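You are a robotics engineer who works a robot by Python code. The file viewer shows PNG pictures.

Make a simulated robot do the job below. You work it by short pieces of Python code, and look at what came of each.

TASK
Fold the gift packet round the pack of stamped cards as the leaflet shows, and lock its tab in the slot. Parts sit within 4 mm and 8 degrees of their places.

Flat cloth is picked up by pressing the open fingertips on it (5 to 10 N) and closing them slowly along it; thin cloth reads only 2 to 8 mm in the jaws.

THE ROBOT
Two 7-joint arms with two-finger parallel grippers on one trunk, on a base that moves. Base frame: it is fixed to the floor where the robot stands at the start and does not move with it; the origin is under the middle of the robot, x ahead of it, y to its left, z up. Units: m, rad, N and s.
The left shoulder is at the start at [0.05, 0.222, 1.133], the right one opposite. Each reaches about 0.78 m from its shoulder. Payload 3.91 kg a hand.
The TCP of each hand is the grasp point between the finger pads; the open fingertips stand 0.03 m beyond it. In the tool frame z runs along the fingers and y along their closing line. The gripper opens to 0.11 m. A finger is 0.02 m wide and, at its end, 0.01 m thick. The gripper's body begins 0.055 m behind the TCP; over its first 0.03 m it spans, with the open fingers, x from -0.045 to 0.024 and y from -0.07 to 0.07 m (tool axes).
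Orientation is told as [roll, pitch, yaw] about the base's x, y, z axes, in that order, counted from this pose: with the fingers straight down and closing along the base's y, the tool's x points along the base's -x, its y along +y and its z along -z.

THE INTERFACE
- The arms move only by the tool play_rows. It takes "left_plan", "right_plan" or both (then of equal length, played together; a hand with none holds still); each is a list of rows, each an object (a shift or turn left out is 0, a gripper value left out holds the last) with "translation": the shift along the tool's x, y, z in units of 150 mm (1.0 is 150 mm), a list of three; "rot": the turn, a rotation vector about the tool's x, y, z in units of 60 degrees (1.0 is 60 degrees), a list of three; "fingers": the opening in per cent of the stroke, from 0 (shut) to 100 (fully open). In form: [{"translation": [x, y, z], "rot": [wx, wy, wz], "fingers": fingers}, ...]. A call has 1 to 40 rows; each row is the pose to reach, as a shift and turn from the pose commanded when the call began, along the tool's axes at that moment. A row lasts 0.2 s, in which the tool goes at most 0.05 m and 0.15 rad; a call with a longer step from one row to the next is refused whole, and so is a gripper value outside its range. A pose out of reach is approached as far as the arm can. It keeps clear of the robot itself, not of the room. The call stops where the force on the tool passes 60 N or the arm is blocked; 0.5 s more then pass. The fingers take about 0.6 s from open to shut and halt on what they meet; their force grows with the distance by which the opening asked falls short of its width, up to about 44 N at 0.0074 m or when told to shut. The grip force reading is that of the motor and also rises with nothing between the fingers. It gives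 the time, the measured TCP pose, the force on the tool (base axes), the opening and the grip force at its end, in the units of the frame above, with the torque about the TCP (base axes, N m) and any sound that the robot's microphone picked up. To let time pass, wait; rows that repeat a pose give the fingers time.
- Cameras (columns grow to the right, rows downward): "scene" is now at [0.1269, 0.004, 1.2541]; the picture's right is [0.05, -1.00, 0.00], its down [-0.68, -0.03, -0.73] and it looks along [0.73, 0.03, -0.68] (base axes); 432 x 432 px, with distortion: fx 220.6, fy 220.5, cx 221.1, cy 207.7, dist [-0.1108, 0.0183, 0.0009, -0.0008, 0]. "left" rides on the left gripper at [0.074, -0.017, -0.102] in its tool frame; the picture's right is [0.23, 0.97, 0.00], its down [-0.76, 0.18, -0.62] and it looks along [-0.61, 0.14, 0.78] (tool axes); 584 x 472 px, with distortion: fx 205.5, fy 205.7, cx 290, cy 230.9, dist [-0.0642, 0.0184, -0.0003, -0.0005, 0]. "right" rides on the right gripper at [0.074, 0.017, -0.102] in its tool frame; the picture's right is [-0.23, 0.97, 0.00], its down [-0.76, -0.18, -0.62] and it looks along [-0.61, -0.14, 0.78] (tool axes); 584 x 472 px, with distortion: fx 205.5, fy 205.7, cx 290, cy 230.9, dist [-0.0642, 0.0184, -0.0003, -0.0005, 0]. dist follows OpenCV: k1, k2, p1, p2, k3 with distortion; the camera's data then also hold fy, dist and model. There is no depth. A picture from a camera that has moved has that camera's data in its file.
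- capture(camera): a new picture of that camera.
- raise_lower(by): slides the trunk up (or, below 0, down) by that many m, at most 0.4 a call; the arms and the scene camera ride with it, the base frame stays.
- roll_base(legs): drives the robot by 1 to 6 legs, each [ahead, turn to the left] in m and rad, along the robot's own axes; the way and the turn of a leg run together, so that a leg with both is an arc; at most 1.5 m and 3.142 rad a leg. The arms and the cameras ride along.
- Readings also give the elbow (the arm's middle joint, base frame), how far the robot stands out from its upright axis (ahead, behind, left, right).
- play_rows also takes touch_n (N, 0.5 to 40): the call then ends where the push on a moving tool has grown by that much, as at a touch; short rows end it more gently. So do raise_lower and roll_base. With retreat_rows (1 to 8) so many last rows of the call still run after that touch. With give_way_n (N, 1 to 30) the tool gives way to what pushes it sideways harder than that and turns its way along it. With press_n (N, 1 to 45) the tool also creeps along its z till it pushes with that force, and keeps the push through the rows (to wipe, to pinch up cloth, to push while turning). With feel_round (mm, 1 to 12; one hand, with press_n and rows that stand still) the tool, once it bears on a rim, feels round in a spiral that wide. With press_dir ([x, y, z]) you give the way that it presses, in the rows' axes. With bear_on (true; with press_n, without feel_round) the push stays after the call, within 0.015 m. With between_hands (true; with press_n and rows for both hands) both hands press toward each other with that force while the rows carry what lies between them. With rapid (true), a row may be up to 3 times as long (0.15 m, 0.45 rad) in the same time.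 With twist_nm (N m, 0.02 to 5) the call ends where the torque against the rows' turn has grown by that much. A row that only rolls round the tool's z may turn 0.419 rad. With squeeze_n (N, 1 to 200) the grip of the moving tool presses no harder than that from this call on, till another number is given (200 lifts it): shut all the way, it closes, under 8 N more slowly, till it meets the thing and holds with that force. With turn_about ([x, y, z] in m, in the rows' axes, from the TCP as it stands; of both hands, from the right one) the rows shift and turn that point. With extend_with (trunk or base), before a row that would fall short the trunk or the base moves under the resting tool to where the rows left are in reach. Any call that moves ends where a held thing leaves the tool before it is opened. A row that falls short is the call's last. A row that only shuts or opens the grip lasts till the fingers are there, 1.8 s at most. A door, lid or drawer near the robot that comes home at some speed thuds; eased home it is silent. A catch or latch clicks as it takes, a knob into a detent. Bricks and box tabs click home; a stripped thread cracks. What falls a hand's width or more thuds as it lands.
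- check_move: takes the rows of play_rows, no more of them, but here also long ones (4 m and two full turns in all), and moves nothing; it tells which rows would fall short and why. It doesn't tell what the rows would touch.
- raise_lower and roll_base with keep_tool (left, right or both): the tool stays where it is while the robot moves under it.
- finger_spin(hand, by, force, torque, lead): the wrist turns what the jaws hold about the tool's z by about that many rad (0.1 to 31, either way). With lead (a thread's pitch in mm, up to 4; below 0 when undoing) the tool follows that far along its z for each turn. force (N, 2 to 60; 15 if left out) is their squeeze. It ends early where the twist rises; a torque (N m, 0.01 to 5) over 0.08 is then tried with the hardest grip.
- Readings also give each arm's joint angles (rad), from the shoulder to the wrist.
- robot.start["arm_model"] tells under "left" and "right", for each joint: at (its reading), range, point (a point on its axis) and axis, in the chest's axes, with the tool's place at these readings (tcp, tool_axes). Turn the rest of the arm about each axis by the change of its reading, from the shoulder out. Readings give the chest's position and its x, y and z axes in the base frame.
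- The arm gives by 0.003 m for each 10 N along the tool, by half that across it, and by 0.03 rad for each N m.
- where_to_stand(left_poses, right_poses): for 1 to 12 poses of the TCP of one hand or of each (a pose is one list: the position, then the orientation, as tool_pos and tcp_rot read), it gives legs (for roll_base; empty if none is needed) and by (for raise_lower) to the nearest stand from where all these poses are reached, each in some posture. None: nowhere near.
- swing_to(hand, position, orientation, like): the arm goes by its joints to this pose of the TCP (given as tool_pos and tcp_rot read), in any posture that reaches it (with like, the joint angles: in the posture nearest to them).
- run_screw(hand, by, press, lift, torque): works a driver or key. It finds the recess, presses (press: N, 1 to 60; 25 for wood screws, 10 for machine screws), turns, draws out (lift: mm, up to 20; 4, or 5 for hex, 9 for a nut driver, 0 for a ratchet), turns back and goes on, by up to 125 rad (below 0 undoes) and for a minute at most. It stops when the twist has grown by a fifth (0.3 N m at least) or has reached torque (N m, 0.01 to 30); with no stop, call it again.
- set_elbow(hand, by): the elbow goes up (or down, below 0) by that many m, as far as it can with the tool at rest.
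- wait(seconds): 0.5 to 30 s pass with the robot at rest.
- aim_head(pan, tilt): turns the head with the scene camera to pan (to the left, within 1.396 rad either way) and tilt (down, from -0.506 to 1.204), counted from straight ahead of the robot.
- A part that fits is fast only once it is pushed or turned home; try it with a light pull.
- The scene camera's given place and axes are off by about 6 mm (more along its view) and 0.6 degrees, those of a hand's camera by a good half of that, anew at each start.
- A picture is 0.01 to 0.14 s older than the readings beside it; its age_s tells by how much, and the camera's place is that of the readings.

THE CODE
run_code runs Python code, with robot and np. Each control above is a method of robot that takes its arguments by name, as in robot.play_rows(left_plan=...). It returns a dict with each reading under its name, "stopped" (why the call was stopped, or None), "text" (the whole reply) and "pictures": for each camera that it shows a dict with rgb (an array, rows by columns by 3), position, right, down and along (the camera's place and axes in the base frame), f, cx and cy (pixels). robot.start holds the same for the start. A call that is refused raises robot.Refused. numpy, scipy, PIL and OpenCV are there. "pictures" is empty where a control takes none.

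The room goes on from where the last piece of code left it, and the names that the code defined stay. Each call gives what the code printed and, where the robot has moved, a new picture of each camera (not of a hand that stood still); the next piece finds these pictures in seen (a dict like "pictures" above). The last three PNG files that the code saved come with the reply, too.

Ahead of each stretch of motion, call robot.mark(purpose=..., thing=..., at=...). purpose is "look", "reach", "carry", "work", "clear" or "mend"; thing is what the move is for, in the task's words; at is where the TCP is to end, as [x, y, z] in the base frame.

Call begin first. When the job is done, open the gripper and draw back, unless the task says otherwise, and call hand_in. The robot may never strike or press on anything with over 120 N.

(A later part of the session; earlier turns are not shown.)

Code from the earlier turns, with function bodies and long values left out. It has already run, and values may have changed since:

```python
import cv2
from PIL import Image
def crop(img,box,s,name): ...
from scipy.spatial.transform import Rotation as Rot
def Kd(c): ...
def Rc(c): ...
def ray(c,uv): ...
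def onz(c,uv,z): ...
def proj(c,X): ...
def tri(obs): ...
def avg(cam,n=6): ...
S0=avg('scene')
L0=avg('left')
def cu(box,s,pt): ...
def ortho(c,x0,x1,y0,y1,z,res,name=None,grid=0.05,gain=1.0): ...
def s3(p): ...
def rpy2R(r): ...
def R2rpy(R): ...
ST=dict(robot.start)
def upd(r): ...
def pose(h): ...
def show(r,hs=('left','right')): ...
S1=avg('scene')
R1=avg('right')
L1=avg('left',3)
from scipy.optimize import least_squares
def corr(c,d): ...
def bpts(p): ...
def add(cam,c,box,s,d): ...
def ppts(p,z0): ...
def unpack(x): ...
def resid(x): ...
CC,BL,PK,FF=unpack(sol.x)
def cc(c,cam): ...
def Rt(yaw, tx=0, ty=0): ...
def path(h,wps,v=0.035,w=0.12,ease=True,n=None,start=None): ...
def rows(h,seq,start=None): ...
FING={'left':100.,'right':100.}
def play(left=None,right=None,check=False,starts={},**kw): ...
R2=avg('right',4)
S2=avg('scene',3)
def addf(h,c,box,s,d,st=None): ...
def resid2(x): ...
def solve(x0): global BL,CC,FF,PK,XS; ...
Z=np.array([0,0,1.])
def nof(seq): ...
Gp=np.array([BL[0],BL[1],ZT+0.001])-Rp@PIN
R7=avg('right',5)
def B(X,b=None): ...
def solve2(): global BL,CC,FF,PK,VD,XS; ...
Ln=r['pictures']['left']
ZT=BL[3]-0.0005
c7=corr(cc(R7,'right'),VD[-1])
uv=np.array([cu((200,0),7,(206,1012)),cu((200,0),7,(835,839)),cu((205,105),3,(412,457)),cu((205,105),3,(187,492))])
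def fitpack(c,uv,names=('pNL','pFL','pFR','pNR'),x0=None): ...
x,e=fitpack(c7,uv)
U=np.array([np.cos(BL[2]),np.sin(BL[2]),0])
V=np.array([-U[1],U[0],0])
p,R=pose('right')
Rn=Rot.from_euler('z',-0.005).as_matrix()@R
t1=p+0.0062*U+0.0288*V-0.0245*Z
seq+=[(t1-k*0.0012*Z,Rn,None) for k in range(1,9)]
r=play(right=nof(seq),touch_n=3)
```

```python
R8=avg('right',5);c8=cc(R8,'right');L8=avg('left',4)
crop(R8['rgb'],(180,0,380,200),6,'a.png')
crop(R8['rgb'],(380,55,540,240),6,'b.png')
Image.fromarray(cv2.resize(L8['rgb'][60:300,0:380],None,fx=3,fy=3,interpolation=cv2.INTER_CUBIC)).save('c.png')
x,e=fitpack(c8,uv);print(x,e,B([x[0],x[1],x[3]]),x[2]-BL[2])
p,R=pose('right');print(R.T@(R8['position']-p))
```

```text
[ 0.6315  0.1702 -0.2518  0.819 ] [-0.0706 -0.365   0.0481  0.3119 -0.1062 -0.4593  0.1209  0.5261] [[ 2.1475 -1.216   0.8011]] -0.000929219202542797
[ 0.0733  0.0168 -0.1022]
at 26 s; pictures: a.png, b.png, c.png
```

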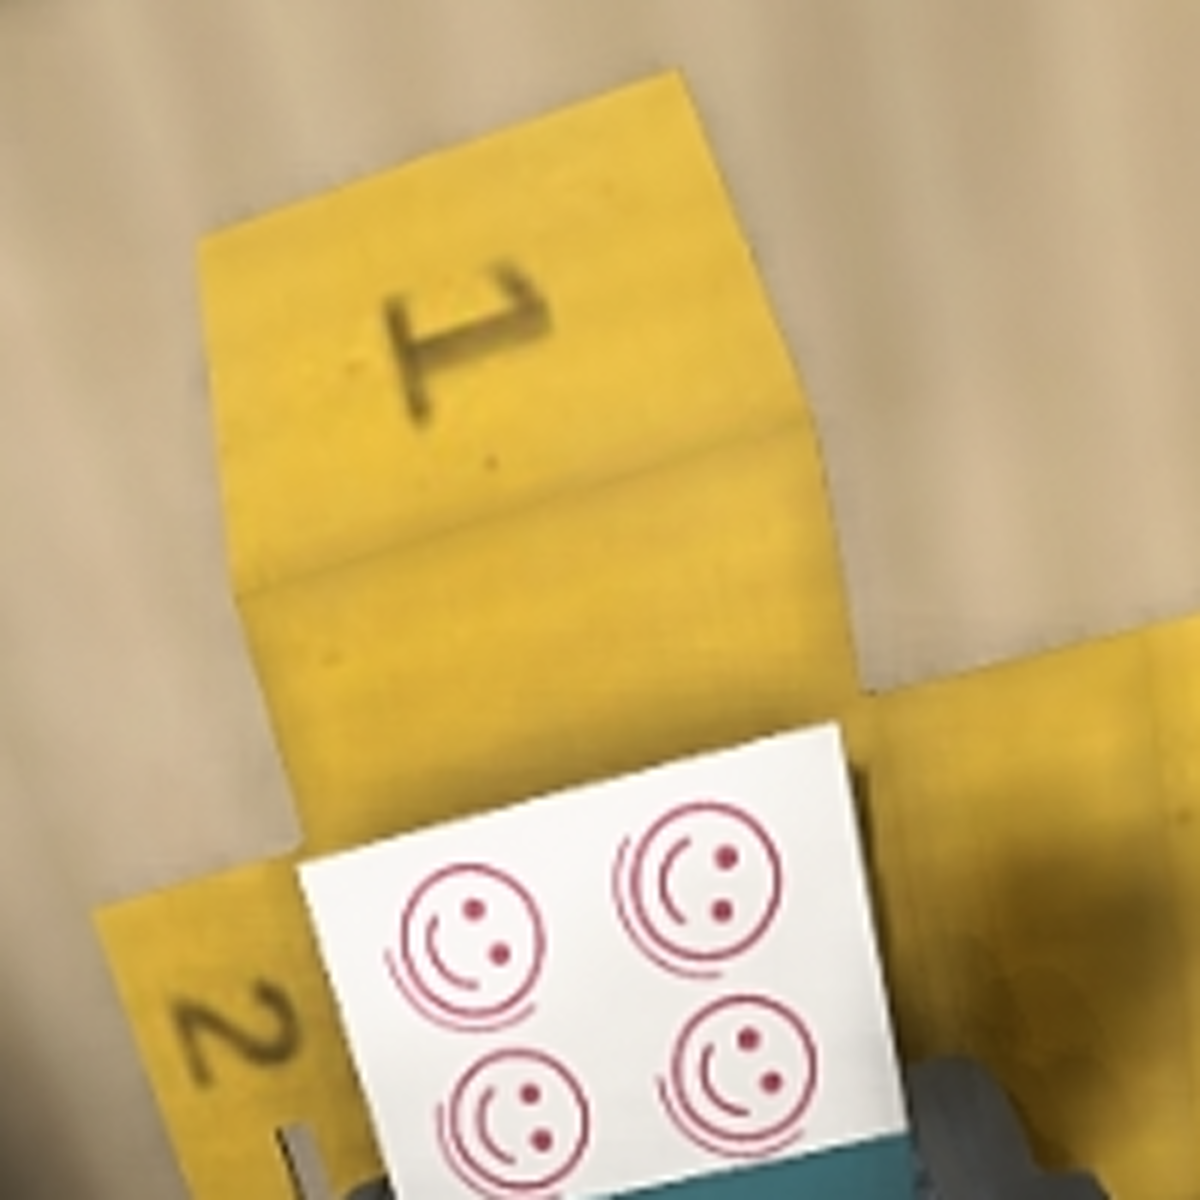

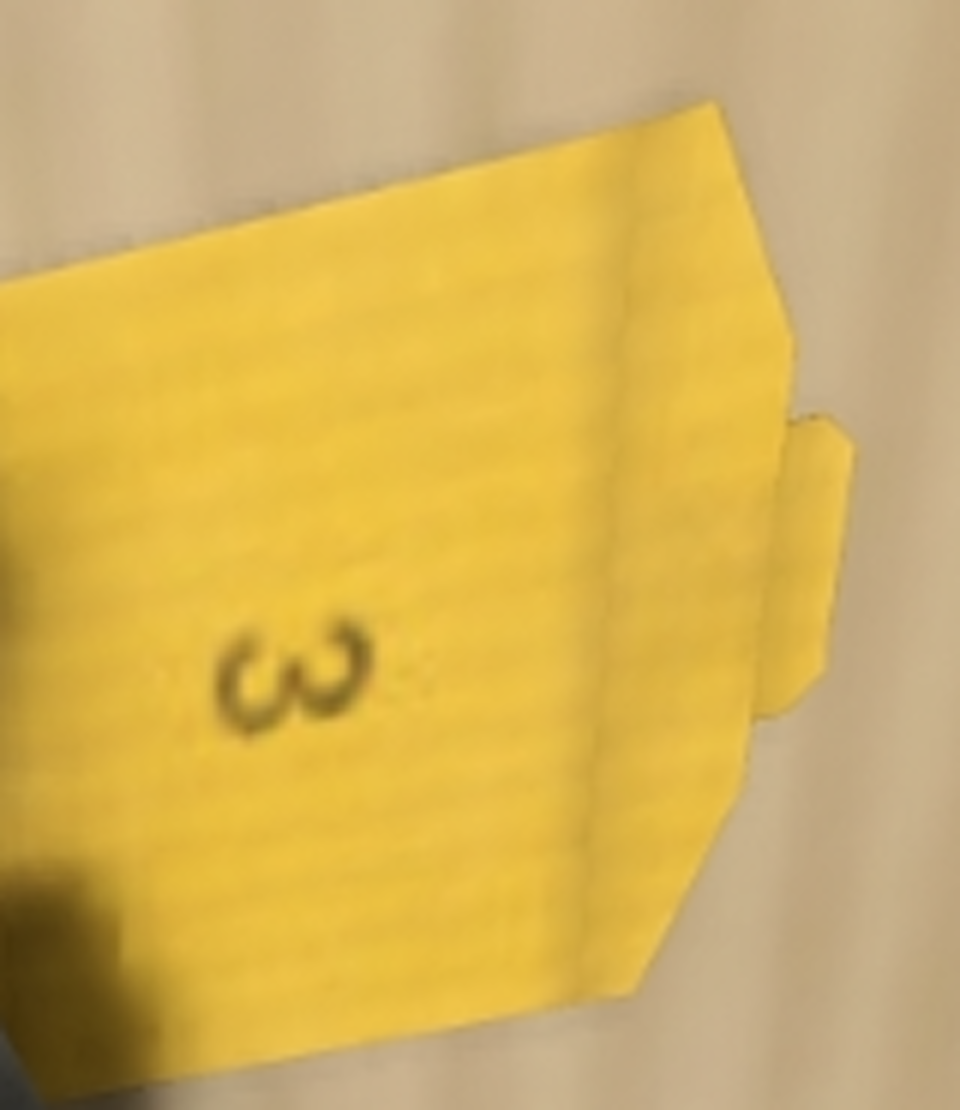

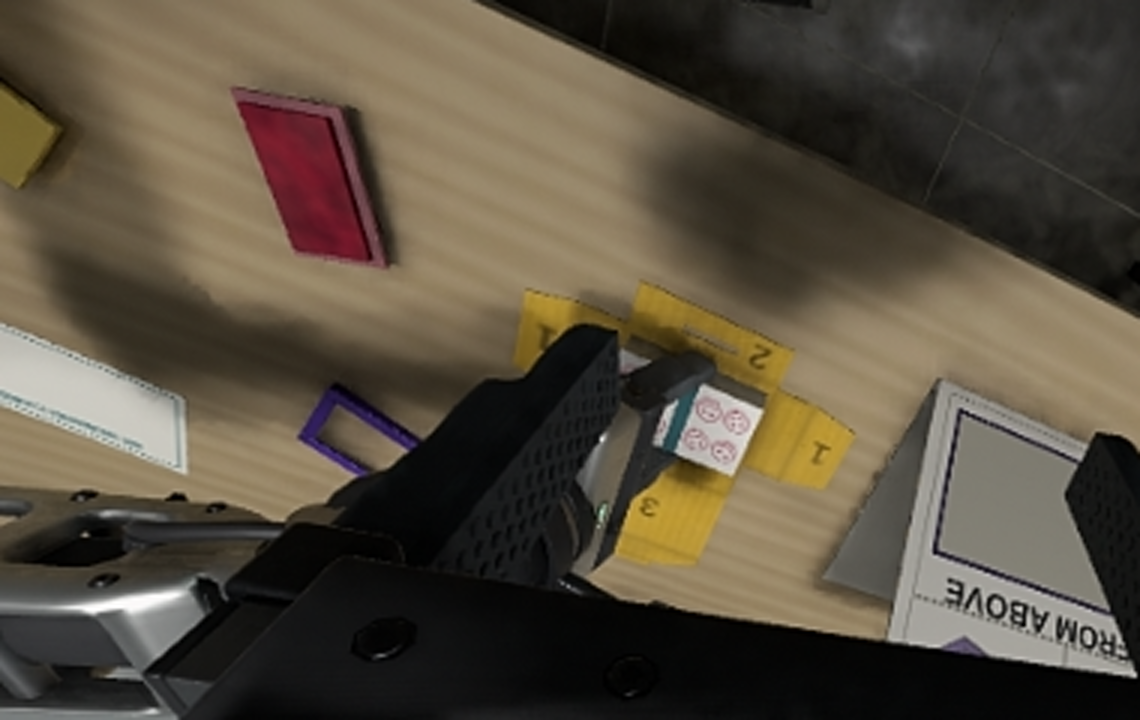

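```python
pts=[cu((180,0),6,p) for p in[(305,844),(860,695),(91,910),(196,241),(679,67),(235,600),(814,425)]]
print(B(onz(c8,pts,BL[3])).round(1))
print(B(onz(c8,[cu((380,55),6,p) for p in[(714,100),(796,342),(789,424),(823,412),(855,442),(824,673),(779,715),(752,719),(742,787),(634,992)]],BL[3])).round(1))
print(B(onz(c8,[cu((180,0),6,p) for p in[(281,1128),(309,1123)]],BL[3])).round(1))
```

```text
[[-30.9  47.6   0.5]
 [ 34.5  47.5   0.5]
 [-59.2  47.1   0.5]
 [-23.7 106.1   0.5]
 [ 27.7 106.4   0.5]
 [-30.6  73.8   0.5]
 [ 34.6  73.7   0.5]]
[[141.5  47.4   0.5]
 [152.   23.2   0.5]
 [152.3  15.1   0.5]
 [155.5  15.5   0.5]
 [159.1  11.7   0.5]
 [159.4 -12.8   0.5]
 [155.1 -16.6   0.5]
 [152.2 -16.4   0.5]
 [152.  -24.4   0.5]
 [141.9 -48.3   0.5]]
[[-44.5  16.7   0.5]
 [-40.8  16.5   0.5]]
at 26 s; pictures: none, as the robot has not moved
```

```python
MR={'right':np.array([[-0.2277,-0.7615,-0.6069],[0.9737,-0.1782,-0.1418],[0,-0.6232,0.7821]]),'left':np.array([[0.2277,-0.7615,-0.6069],[0.9737,0.1782,0.1418],[0,-0.6232,0.7821]])}
MP={'right':np.array([0.074,0.0165,-0.102]),'left':np.array([0.074,-0.0168,-0.102])}
for h in MR:
    u_,s_,vt=np.linalg.svd(MR[h]);MR[h]=u_@vt
def cpose(h,c=None):
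    if c is None: c=robot.capture(camera=h)['pictures'][h]
    R=Rc(c)@MR[h].T;return np.array(c['position'])-R@MP[h],R
def pose(h): return cpose(h)
p,R=pose('right');print(p,R2rpy(R),ST['right_tool_pos'],ST['right_tcp_rot'])
BF=np.array([BL[0],BL[1],BL[2]]);BF[:2]+=(0.0015*U-0.0005*V)[:2]
ZT=0.8186
def W(u,v,z,b=None):
    b=BF if b is None else b;c,s=np.cos(b[2]),np.sin(b[2])
    return np.array([b[0]+(c*u-s*v)/1e3,b[1]+(s*u+c*v)/1e3,ZT+z/1e3])
def B(X,b=None):
    b=BF if b is None else b
    X=np.array(X).reshape(-1,3)-[b[0],b[1],ZT];c,s=np.cos(b[2]),np.sin(b[2])
    return np.c_[X[:,0]*c+X[:,1]*s,-X[:,0]*s+X[:,1]*c,X[:,2]]*1000
def TP(u,v,z,yaw,ty=0,tx=0,f=None):
    # fingertip centre at (u,v,z) mm in the blank's frame; yaw etc. in degrees relative to the blank
    R=Rt(BF[2]+np.radians(yaw),tx=np.radians(tx),ty=np.radians(ty))
    return (W(u,v,z)-0.03*R[:,2],R,f)
def where(h):
    p,R=pose(h);Rb=Rot.from_euler('z',-BF[2]).as_matrix()@R
    print(h,'tip',B(p+0.03*R[:,2])[0].round(1),'x',Rb[:,0].round(3),'y',Rb[:,1].round(3),'z',Rb[:,2].round(3));return p,R
where('right')
FING['right']=50.
robot.mark(purpose='reach',thing='right side flap of the gift packet',at=TP(0,-64,0,-90)[0].tolist())
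seq=[(p,R,69.)]+[(a,b,69.) for a,b,f in path('right',[TP(0,-20,10,-90,13),TP(0,-64,5,-90,0)],v=0.016,w=0.07)]
r=play(right=seq)
FING['right']=69.
where('right');
```

```text
[0.6277 0.1623 0.8557] [ 0.0014  0.319  -1.8268] [0.6277, 0.1631, 0.8557] [0.003, 0.319, -1.828]
right tip [-1.   0.1  8.6] x [0.005 0.95  0.314] y [ 1.    -0.006  0.001] z [ 0.003  0.314 -0.95 ]
t 28.0 stopped: None
right [0.6144, 0.11, 0.8543] [0.001, -0.001, -1.821] F [0.0, 0.0, -0.3] M [0.01, 0.0, 0.03] w 0.0761 g 0.1 el [0.6127, -0.1756, 1.0753] q [1.381, 0.108, -1.656, 1.606, -1.766, 1.473, 0.314]
  > right joints allow a turn about the tool's z of: [2.967, -3.316]
right tip [ -2.3 -64.5   6.1] x [-0.002  1.    -0.   ] y [1.    0.002 0.002] z [ 0.002 -0.    -1.   ]
at 28 s; pictures: scene, right
```

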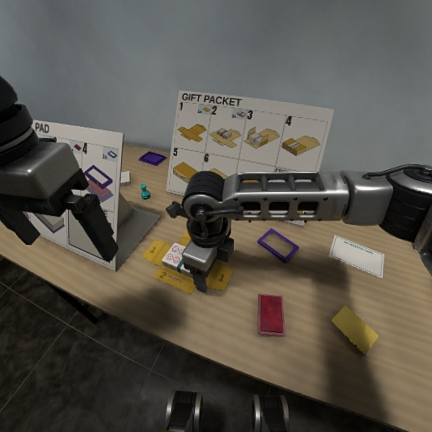

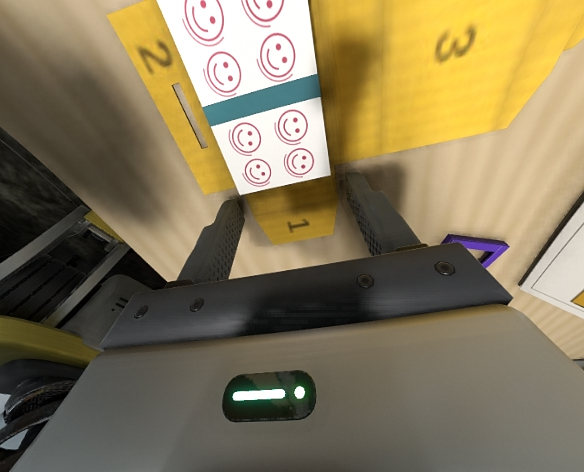

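```python
R9=avg('right',4);c9=cc(R9,'right')
def overlay(c,box,s,name,lines=(),pts=(),gain=1.0):
    x0,y0,x1,y1=box
    im=cv2.resize(c['rgb'][y0:y1,x0:x1],None,fx=s,fy=s,interpolation=cv2.INTER_CUBIC)
    im=np.clip(im.astype(float)*gain,0,255).astype(np.uint8)
    for L in lines:
        L=np.array(L);Q=np.vstack([np.linspace(L[i],L[i+1],8) for i in range(len(L)-1)])
        q=(proj(c,Q)-[x0,y0]+.5)*s-.5;cv2.polylines(im,[np.round(q*16).astype(np.int32)],False,(0,0,255),1,cv2.LINE_AA,4)
    for X in pts:
        q=(proj(c,X)[0]-[x0,y0]+.5)*s-.5;cv2.circle(im,(int(q[0]),int(q[1])),3,(255,0,0),-1)
    Image.fromarray(im).save(name)
def tips(h):
    p,R=pose(h);w=ST[h+'_gripper_width'];return [p+R@np.array([sx*.0095,sy*(w/2+.0005),.03]) for sx in(1,-1) for sy in(1,-1)]
out=[(-61.2,48),(-61.2,-48),(-33,-48),(-33,-75),(-25.6,-107),(25.6,-107),(33,-75),(33,-48),(140,-48)]
overlay(c9,(170,120,420,270),5,'a.png',[[W(u,v,.5) for u,v in out]],tips('right'),1.3)
```

```text
at 28 s; pictures: a.png
```

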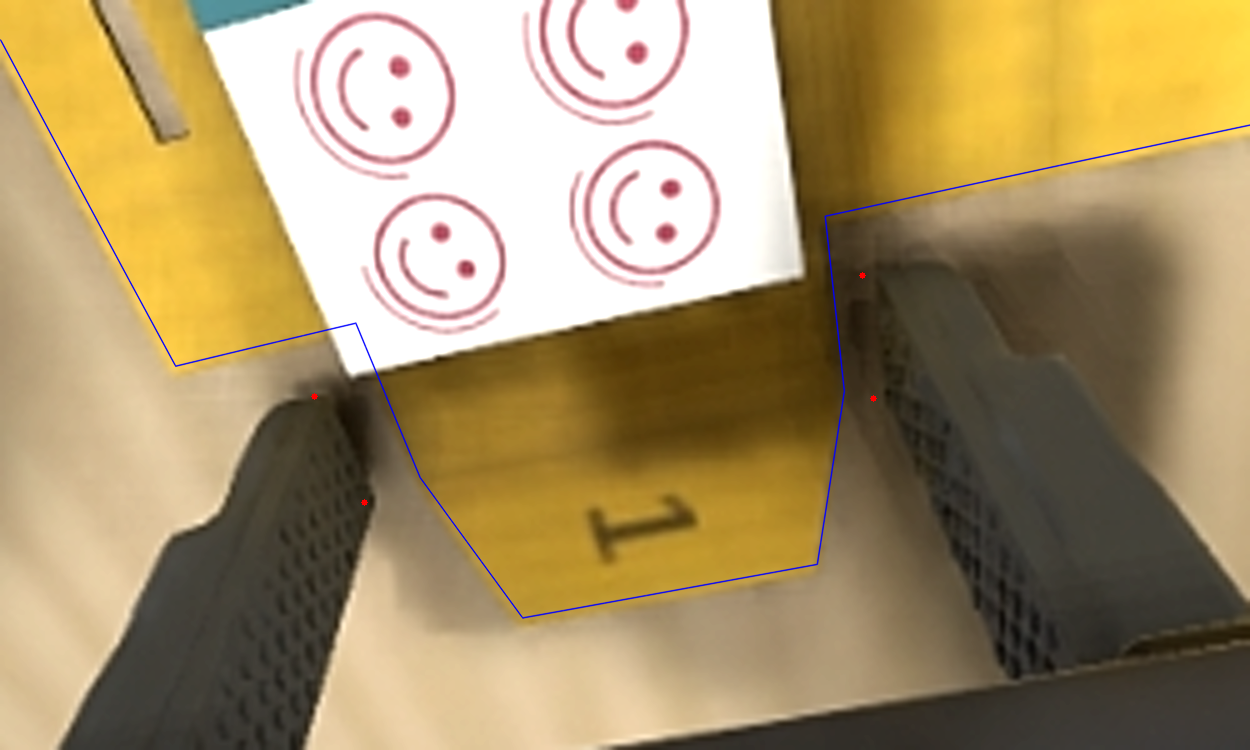

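```python
MP['right'][1]=0.0148
p,R=where('right')
Rn=TP(0,0,0,-90)[1]
seq=[(p-z*Z/1e3,Rn,None) for z in(2,3.8,4.8,5.5,6.2,6.9,7.6,8.3,9,9.7)]
r=play(right=seq,touch_n=5)
where('right');
```

```text
right tip [ -0.6 -64.5   6.1] x [-0.002  1.    -0.   ] y [1.    0.002 0.002] z [ 0.002 -0.    -1.   ]
t 29.8 stopped: stopped in row 6 (right hand): the force on the tool changed by as much as was asked; the commanded pose now lies on the row's line, as far along as the tool got
right [0.6152, 0.1105, 0.8501] [0.0, -0.001, -1.821] F [0.5, -0.3, 0.2] M [-0.02, 0.04, -0.01] w 0.0761 g 0.1 el [0.6134, -0.1784, 1.0729] q [1.374, 0.106, -1.662, 1.597, -1.772, 1.464, 0.309]
  > right joints allow a turn about the tool's z of: [2.967, -3.316]
  > stopped in row 6 (right hand): the force on the tool changed by as much as was asked; the commanded pose now lies on the row's line, as far along as the tool got
right tip [ -0.3 -65.4   0.7] x [-0.001  1.     0.   ] y [ 1.     0.001 -0.   ] z [-0.  0. -1.]
at 30 s; pictures: scene, right
```

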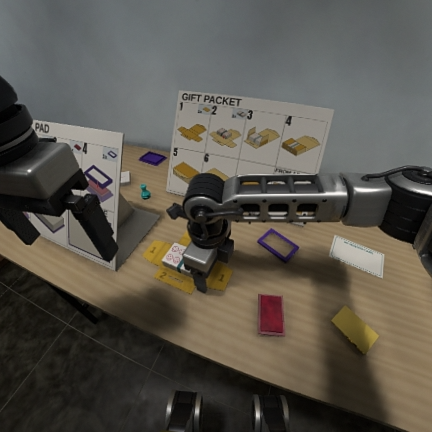

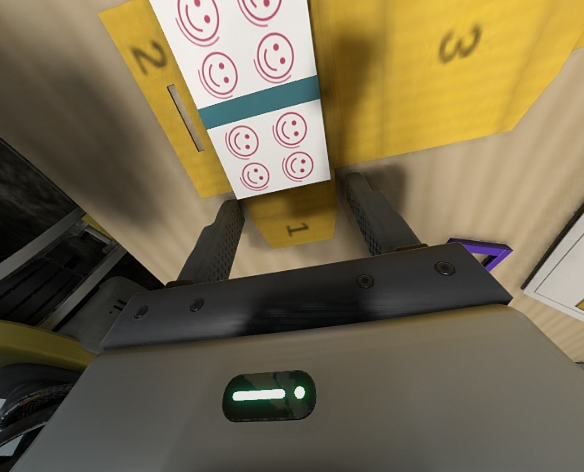

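```python
ZT=0.8193
p,R=pose('right')
q=p-0.0015*Z
robot.mark(purpose='work',thing='right side flap of the gift packet',at=TP(0,-60,12,-90,-45)[0].tolist())
seq=[(q,R,None),(q,R,None),(q,R,52.),(q,R,None),(q,R,None)]
r=play(right=seq,squeeze_n=10)
FING['right']=52.
where('right');
```

```text
t 31.7 stopped: None
right [0.6153, 0.1106, 0.8501] [0.0, -0.001, -1.819] F [-0.6, -0.6, 5.4] M [-0.05, -0.02, 0.0] w 0.0646 g 12.0 el [0.6134, -0.1784, 1.0729] q [1.372, 0.106, -1.662, 1.595, -1.772, 1.464, 0.305]
  > right joints allow a turn about the tool's z of: [2.967, -3.316]
right tip [ -0.2 -65.2  -0.1] x [-0.002  1.    -0.   ] y [ 1.     0.002 -0.001] z [-0.001 -0.    -1.   ]
at 32 s; pictures: scene, right
```

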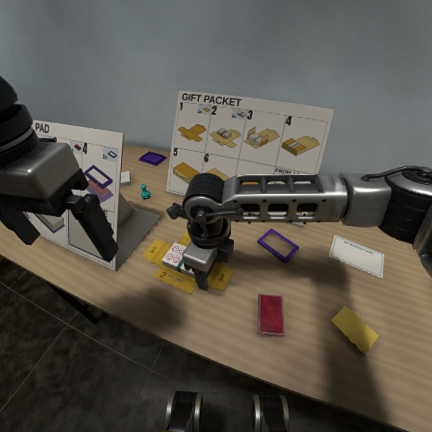

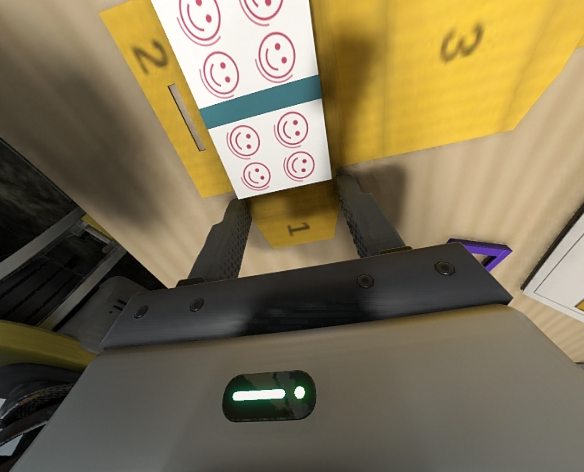

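```python
pm,Rm=pose('right')
def arc(p,R,c,ax,angs,shift=None):
    out=[]
    for i,a in enumerate(angs):
        Q=Rot.from_rotvec(np.array(ax)*np.radians(a)).as_matrix()
        s=0 if shift is None else shift[i]
        out.append((c+Q@(p-c)+s,Q@R,None))
    return out
p0=pm.copy()
cr=W(0,-48.7,0.3)
seq=arc(p0,Rm,cr,-U,[0,2,5,9,13,17,20,22])
r=play(right=seq,starts={'right':(p0-0.0015*Z,Rm)})
where('right');
```

```text
t 33.8 stopped: None
right [0.6184, 0.1215, 0.8538] [-0.003, -0.383, -1.822] F [0.3, -1.1, -1.2] M [-0.01, -0.01, -0.03] w 0.0646 g 12.0 el [0.5918, -0.0863, 1.0841] q [1.403, -0.194, -1.726, 1.155, -1.607, 1.772, 0.171]
  > right joints allow a turn about the tool's z of: [2.793, -3.142]
right tip [  1.  -63.5   6. ] x [ 0.001  0.927 -0.374] y [ 1.    -0.001 -0.   ] z [-0.    -0.374 -0.927]
at 34 s; pictures: scene, right
```

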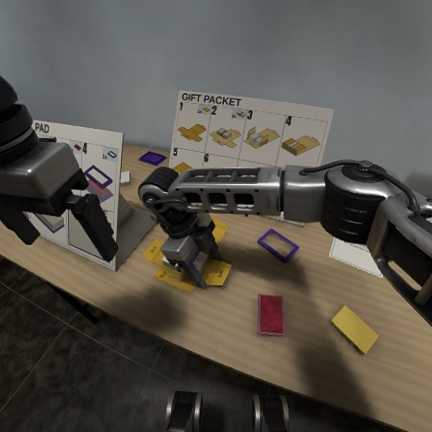

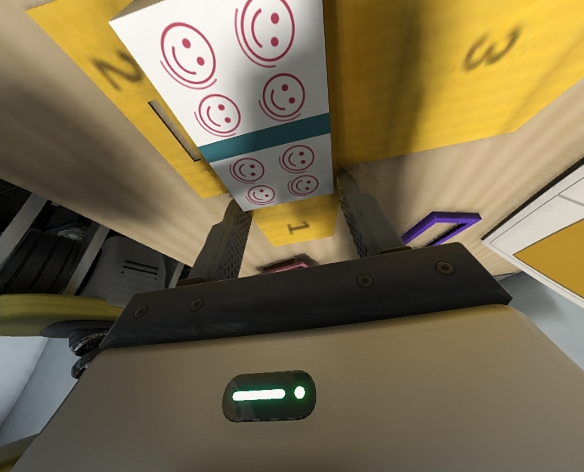

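```python
R10=avg('right',4);c10=cc(R10,'right');S10=avg('scene',4)
def flapR(a1,a2,sg=-1):
    a1,a2=np.radians([a1,a1+a2]);v1=48+27*np.cos(a1);z1=.5+27*np.sin(a1);v2=v1+32*np.cos(a2);z2=z1+32*np.sin(a2)
    return [W(*x) for x in[(-33,sg*48,.5),(-33,sg*v1,z1),(-25.6,sg*v2,z2),(25.6,sg*v2,z2),(33,sg*v1,z1),(33,sg*48,.5)]]
def packl(du=0,dv=0): return [W(u+du,v+dv,22.3) for u,v in[(-27.4,-44),(27.4,-44),(27.4,44),(-27.4,44),(-27.4,-44)]]
flat=[[W(u,v,.5) for u,v in[(-33,48),(-61.2,48),(-61.2,-48),(-33,-48)]],[W(u,v,.5) for u,v in[(33,-48),(140,-48),(150.5,-24),(150.5,24),(140,48),(33,48)]]]
overlay(c10,(0,0,584,280),2.2,'a.png',flat+[flapR(22,0),packl()],tips('right'))
overlay(cc(S10,'scene'),(110,155,260,305),8,'b.png',flat+[flapR(22,0),flapR(0,0,1)],gain=1.3)
```

```text
at 34 s; pictures: a.png, b.png
```

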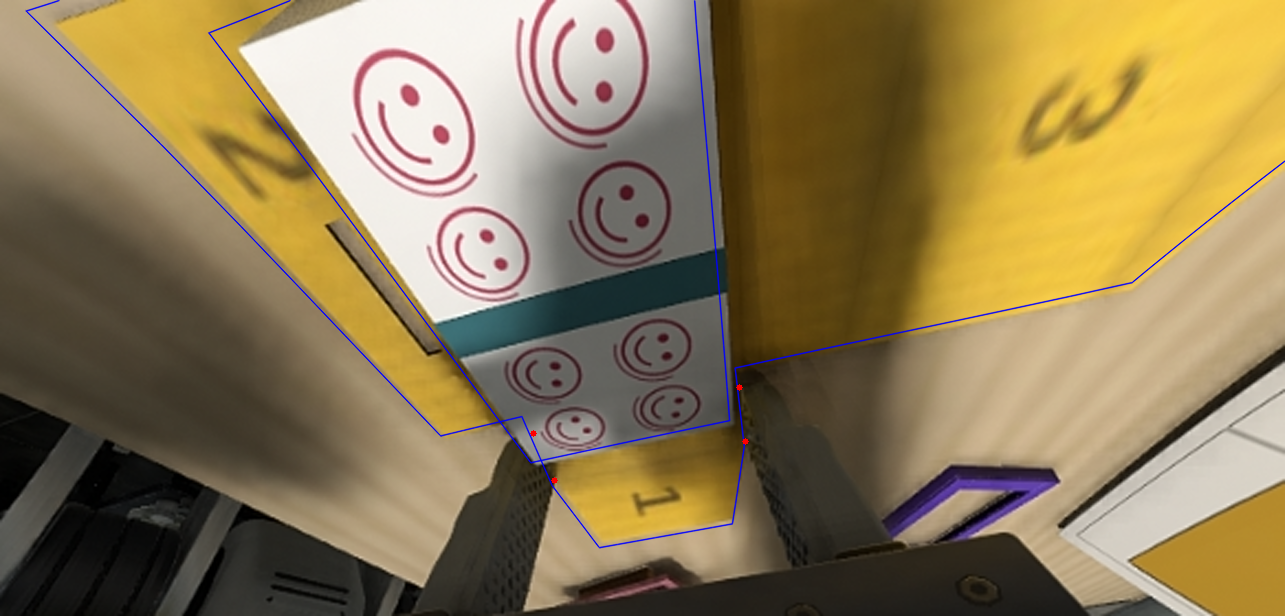

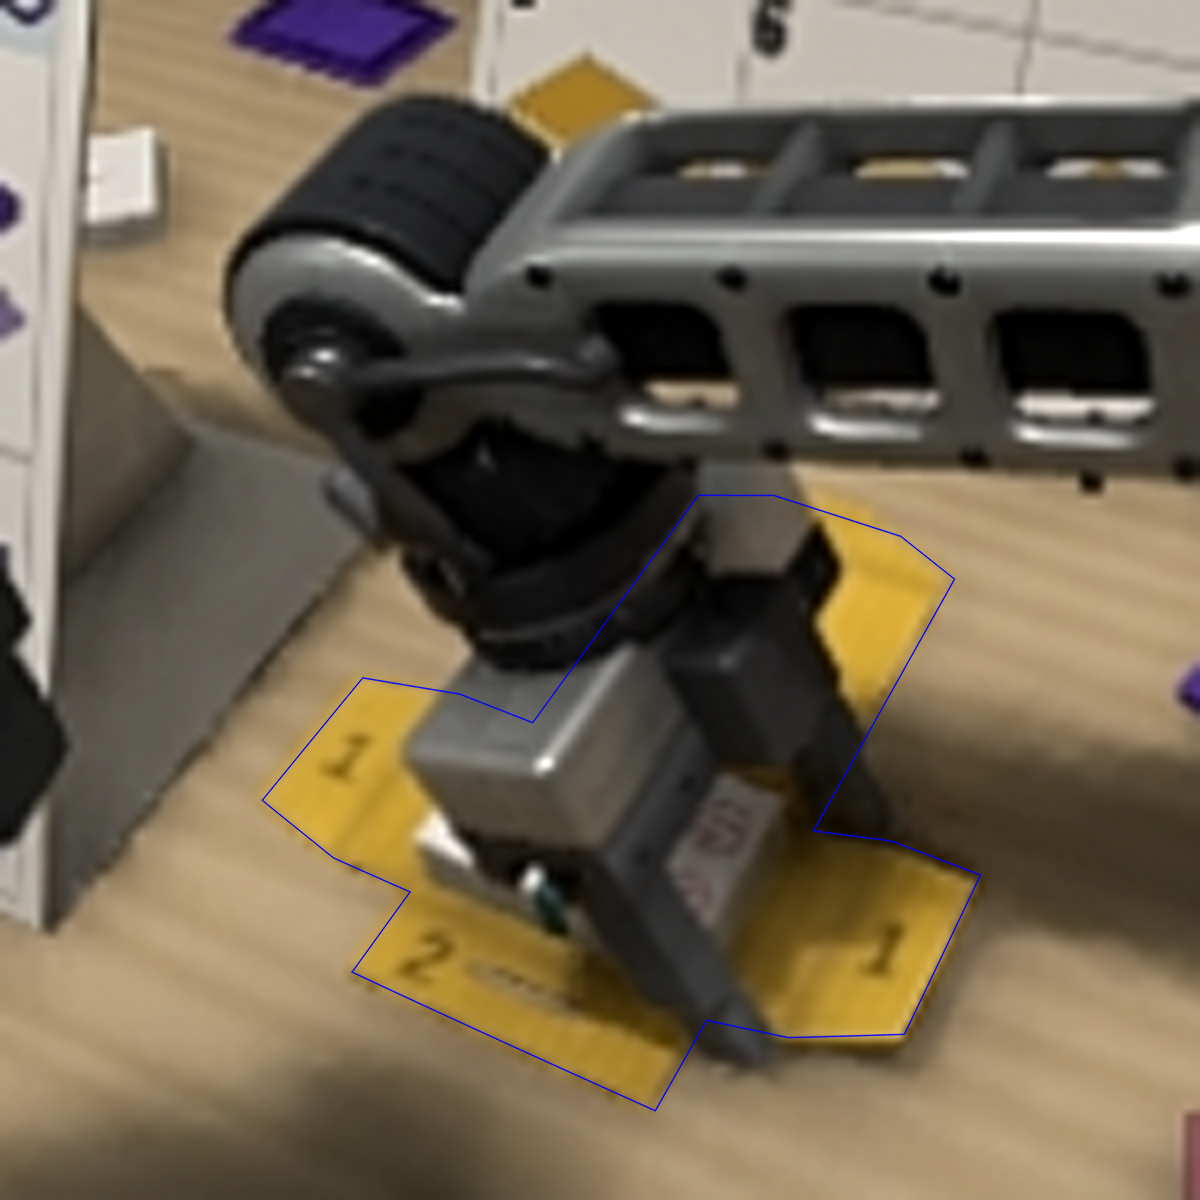

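```python
pc_,Rc_=seq[-1][:2]
n=12;s=(1-np.cos(np.linspace(0,np.pi,n+1)[1:]))/2
seq2=arc(p0,Rm,cr,-U,22+14*s,[-0.04*V*k for k in s])
play(right=seq2,starts={'right':(pc_,Rc_)},check=True)
r=play(right=seq2,starts={'right':(pc_,Rc_)})
BF[:2]+=(-0.04*V)[:2]
where('right');
R11=avg('right',3);c11=cc(R11,'right');S11=avg('scene',3)
def flat_(): return [[W(u,v,.5) for u,v in[(-33,48),(-61.2,48),(-61.2,-48),(-33,-48)]],[W(u,v,.5) for u,v in[(33,-48),(140,-48),(150.5,-24),(150.5,24),(140,48),(33,48)]]]
overlay(c11,(0,0,584,280),2.2,'a.png',flat_()+[flapR(36,0),packl()],tips('right'))
overlay(cc(S11,'scene'),(120,165,270,315),8,'b.png',flat_()+[flapR(36,0),flapR(0,0,1)],gain=1.3)
```

```text
every row is in reach
t 36.3 stopped: None
right [0.6102, 0.0918, 0.8537] [-0.005, -0.629, -1.821] F [0.6, 0.2, -1.2] M [0.0, -0.04, 0.01] w 0.0646 g 12.3 el [0.5827, -0.0685, 1.0986] q [1.457, -0.267, -1.906, 1.058, -1.431, 1.874, 0.133]
  > right joints allow a turn about the tool's z of: [2.967, -3.142]
right tip [ -0.9 -61.   10. ] x [-0.002  0.809 -0.587] y [ 1.    -0.    -0.004] z [-0.003 -0.587 -0.809]
at 36 s; pictures: scene, right, a.png, b.png
```

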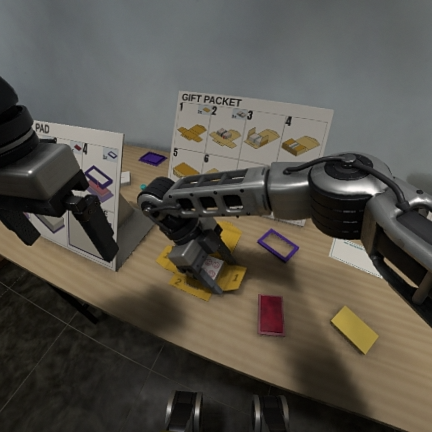

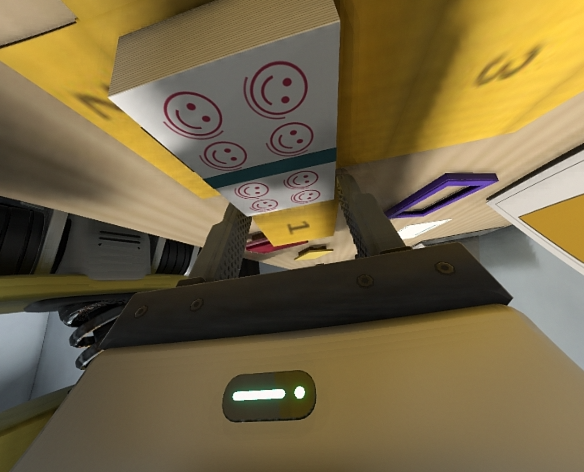

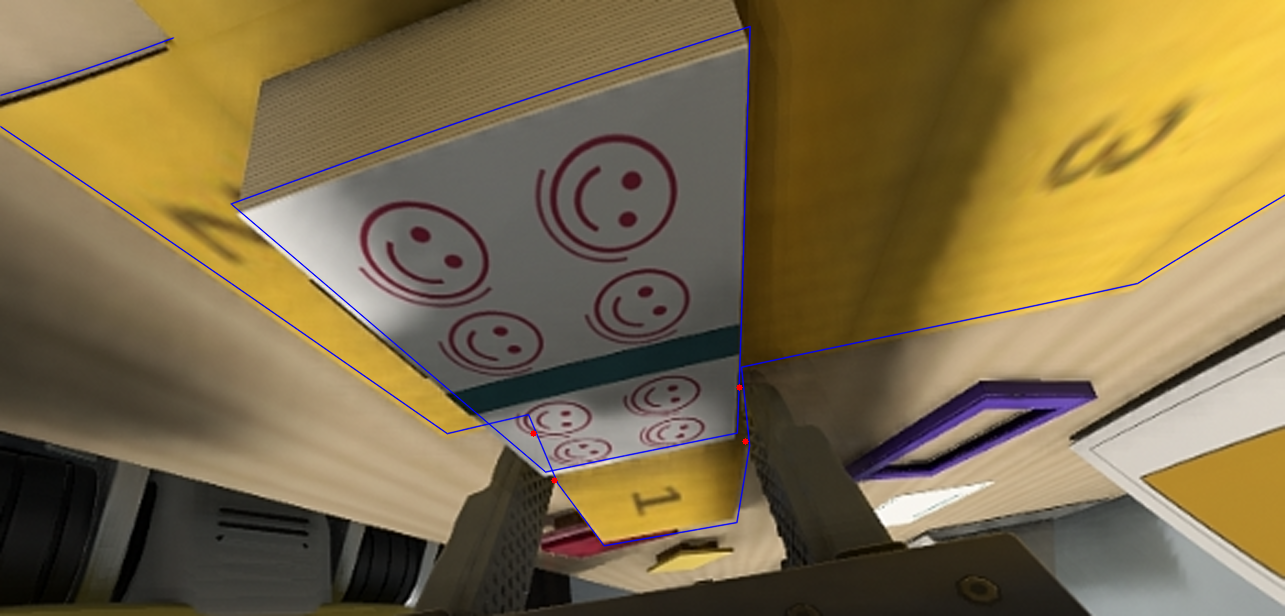

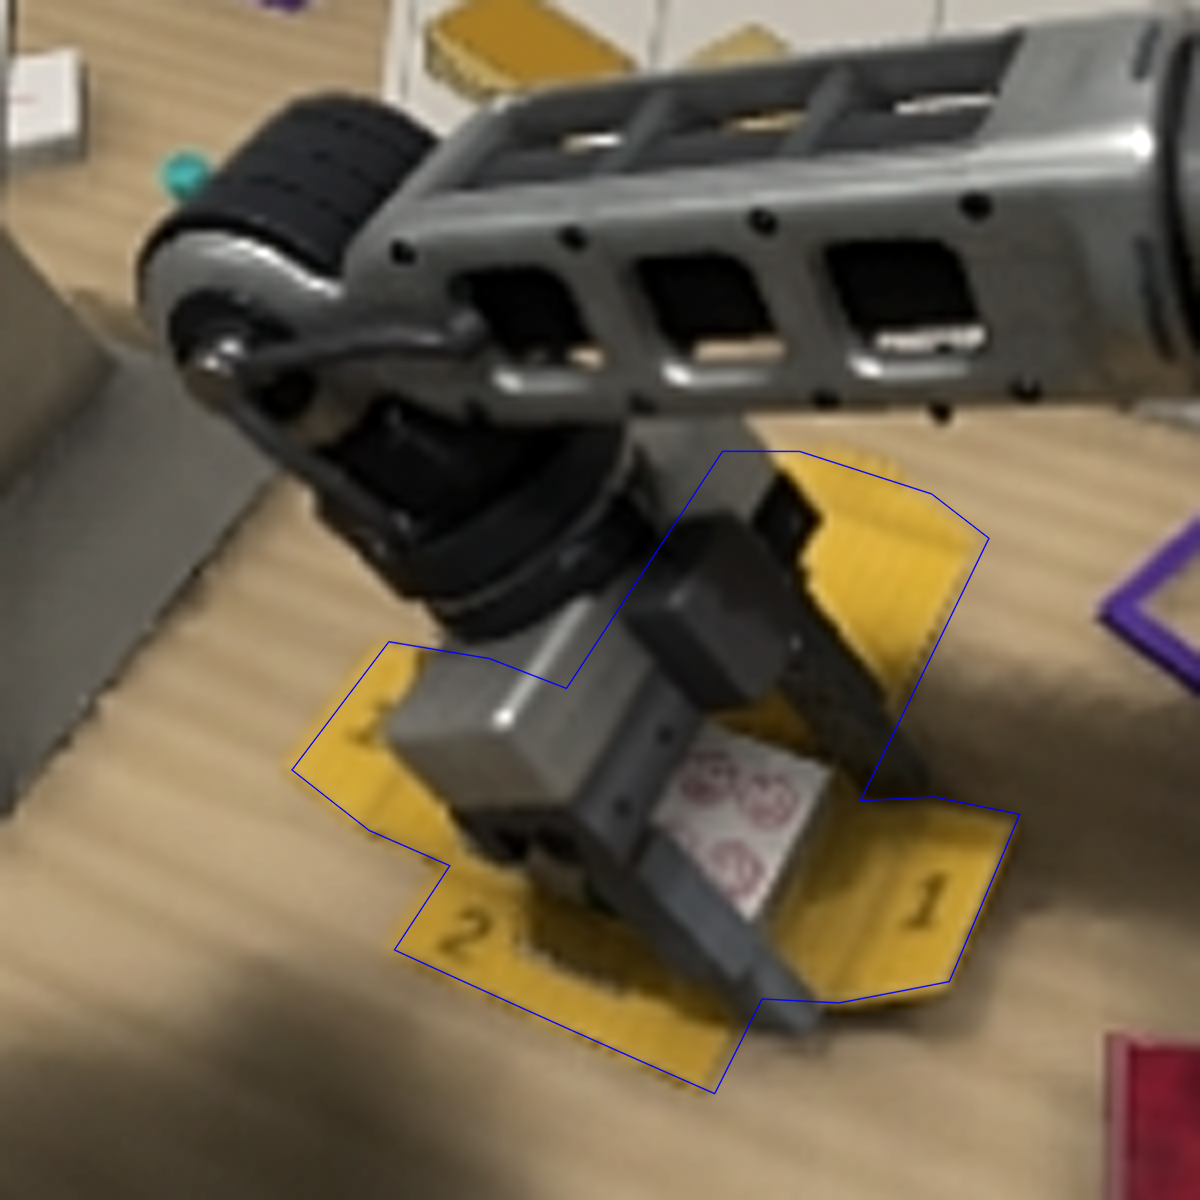

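```python
p,R=pose('right')
r=play(right=[(p,R,70.)])
R12=avg('right',3);c12=cc(R12,'right');S12=avg('scene',3)
overlay(c12,(180,150,400,280),5.5,'a.png',[flapR(a,0) for a in(0,10,20,30)],tips('right'),1.3)
overlay(cc(S12,'scene'),(180,235,270,305),13,'b.png',[flapR(a,0) for a in(0,20,36)],gain=1.3)
```

```text
t 36.9 stopped: None
right [0.6102, 0.0917, 0.8539] [-0.003, -0.629, -1.821] F [-0.5, 0.0, -0.5] M [0.02, 0.0, 0.01] w 0.0767 g 0.1 el [0.5827, -0.0685, 1.0986] q [1.457, -0.269, -1.904, 1.058, -1.433, 1.876, 0.134]
  > right joints allow a turn about the tool's z of: [2.967, -3.142]
at 37 s; pictures: scene, right, a.png, b.png
```

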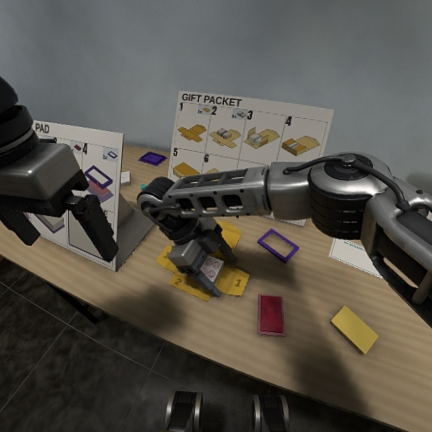

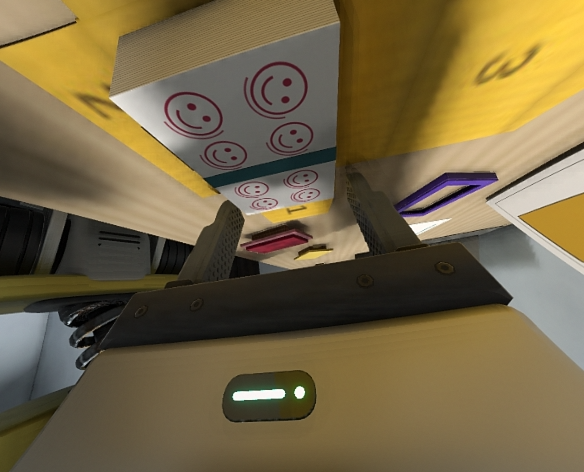

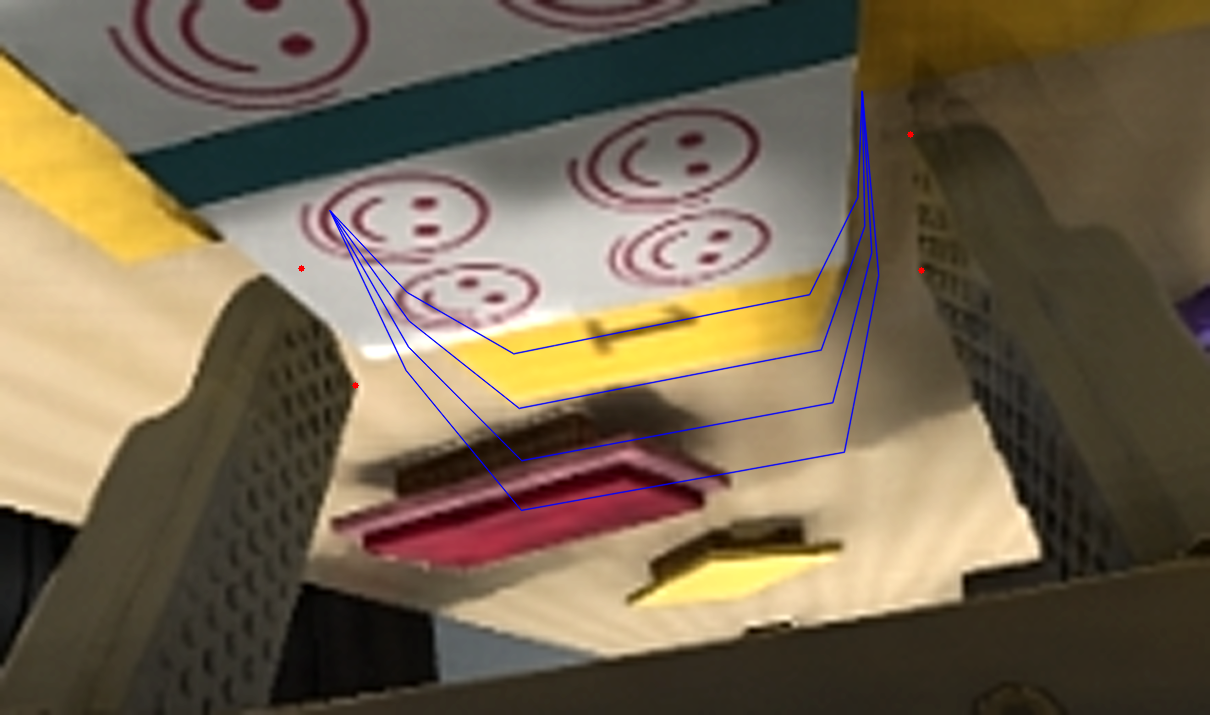

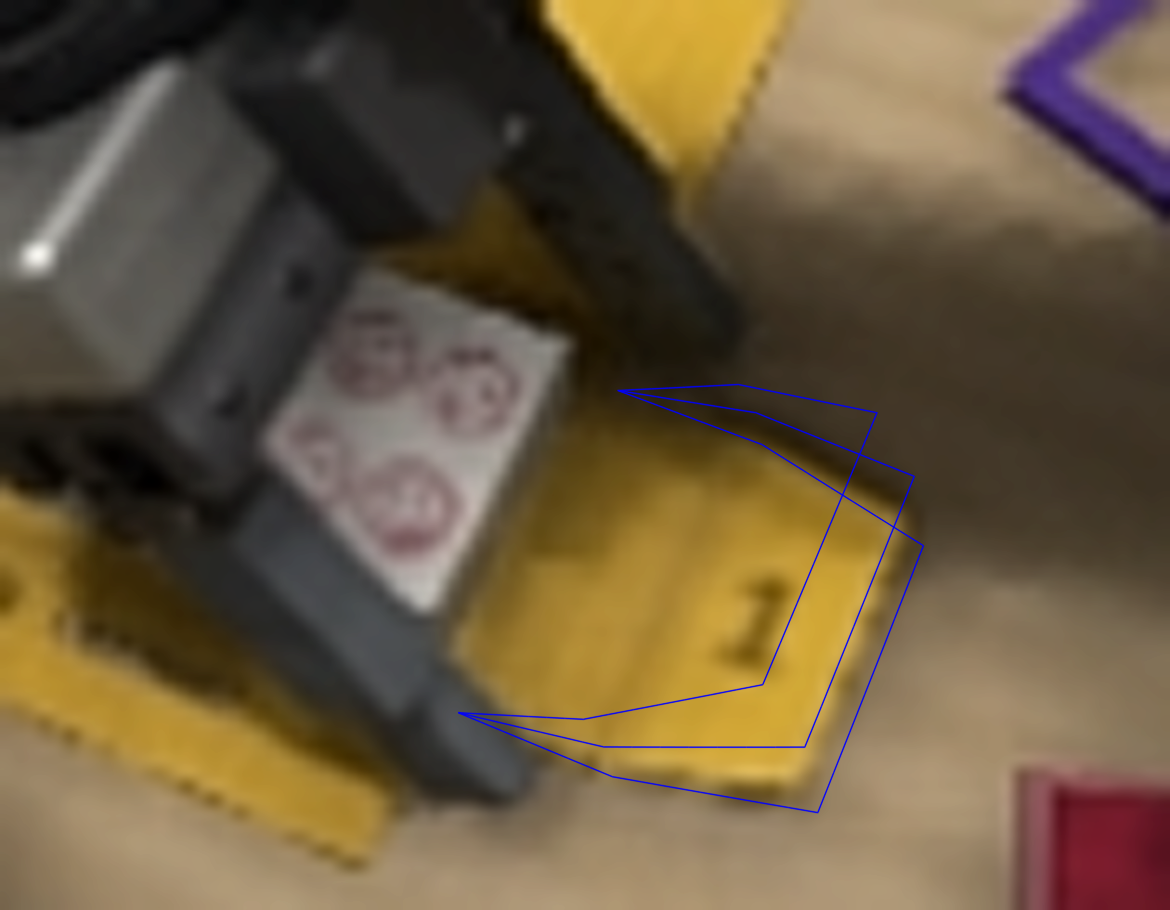

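```python
print('ink corner',B(onz(c8,[(103,19),(96,0),(150,0)],ZT+0.004)).round(0))
print('ink BR',B(onz(cc(S1,'scene'),[(116,271),(160,216)],ZT+0.004)).round(0))
X,e=tri([(cc(S1,'scene'),(124,133)),(cc(S0,'scene'),s3((385,296)))]);print('ink TR',B(X).round(0),X)
X,e=tri([(cc(S1,'scene'),cu((160,85),7,(1003,985))),(cc(R1,'right'),cu((185,60),5,(551,886)))]);print('gift BR',B(X).round(0))
X,e=tri([(cc(S1,'scene'),cu((160,85),7,(45,745))),(cc(S0,'scene'),cu((145,65),8,(90,720)))]);print('gift BL',B(X).round(0))
X,e=tri([(cc(S1,'scene'),cu((160,85),7,(133,38))),(cc(S0,'scene'),cu((145,65),8,(137,73)))]);print('gift TL',B(X).round(0))
print('red',B(FF[4:8]).round(0))
print('purple',B(onz(cc(R1,'right'),[cu((185,60),5,p) for p in[(657,626),(841,731),(752,835),(576,746)]],0.826)).round(0))
print('edge',B(onz(cc(S1,'scene'),[(0,250),(200,345),(430,420)],ZT)).round(0))
where('left');where('right');
```

```text
ink corner [[-86. 171.   4.]
 [-85. 179.   4.]
 [-53. 171.   4.]]
ink BR [[-89. 172.   4.]
 [ 97. 181.   4.]]
ink TR [[ 63. 183. 262.]] [0.7278 0.2941 1.0811]
gift BR [[ 211. -189.   12.]]
gift BL [[187. 221.  14.]]
gift TL [[333. 230. 268.]]
red [[ -70. -204.   13.]
 [ -84. -157.   10.]
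 [   4. -181.   13.]
 [ -11. -134.   11.]]
purple [[  88. -169.    7.]
 [ 121.  -89.    7.]
 [ 175. -110.    7.]
 [ 142. -190.    7.]]
edge [[-186.  513.    0.]
 [-142.  -70.    0.]
 [-107. -452.   -0.]]
left tip [-156.3   87.8  226.3] x [-0.969 -0.248 -0.004] y [-0.248  0.969 -0.001] z [ 0.004 -0.    -1.   ]
right tip [ -0.7 -61.   10.2] x [-0.001  0.809 -0.588] y [ 1.    -0.    -0.003] z [-0.002 -0.588 -0.809]
at 37 s; pictures: none, as the robot has not moved
```

```python
p2,R2m=cpose('right',R2)
def boxl(p,R,lo,hi):
    c=np.array([[x,y,z] for x in(lo[0],hi[0]) for y in(lo[1],hi[1]) for z in(lo[2],hi[2])]);c=p+c@R.T
    return [[c[i],c[j]] for i in range(8) for j in range(i+1,8) if bin(i^j).count('1')==1]
L=boxl(np.array(R2['position']),Rc(R2),(-.014,-.014,-.026),(.014,.014,.002))+boxl(p2,R2m,(-.045,-.07,-.11),(.024,.07,-.055))
overlay(cc(S2,'scene'),(340,105,432,235),9,'a.png',L,[R2['position'],p2-0.19*R2m[:,2]],1.5)
p12,R12m=cpose('right',R12)
L=boxl(p12,R12m,(-.045,-.07,-.11),(.024,.07,-.055))+boxl(np.array(R12['position']),Rc(R12),(-.014,-.014,-.026),(.014,.014,.002))
overlay(cc(S12,'scene'),(125,180,255,310),9,'b.png',L,[p12-0.19*R12m[:,2]],1.5)
c=np.array([[x,y,z] for x in(-.014,.014) for y in(-.014,.014) for z in(-.026,.002)])@MR['right'].T+MP['right'];print(c.min(0),c.max(0))
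```

```text
[ 0.0589 -0.0016 -0.1311] [ 0.1036  0.0346 -0.0917]
at 37 s; pictures: a.png, b.png
```

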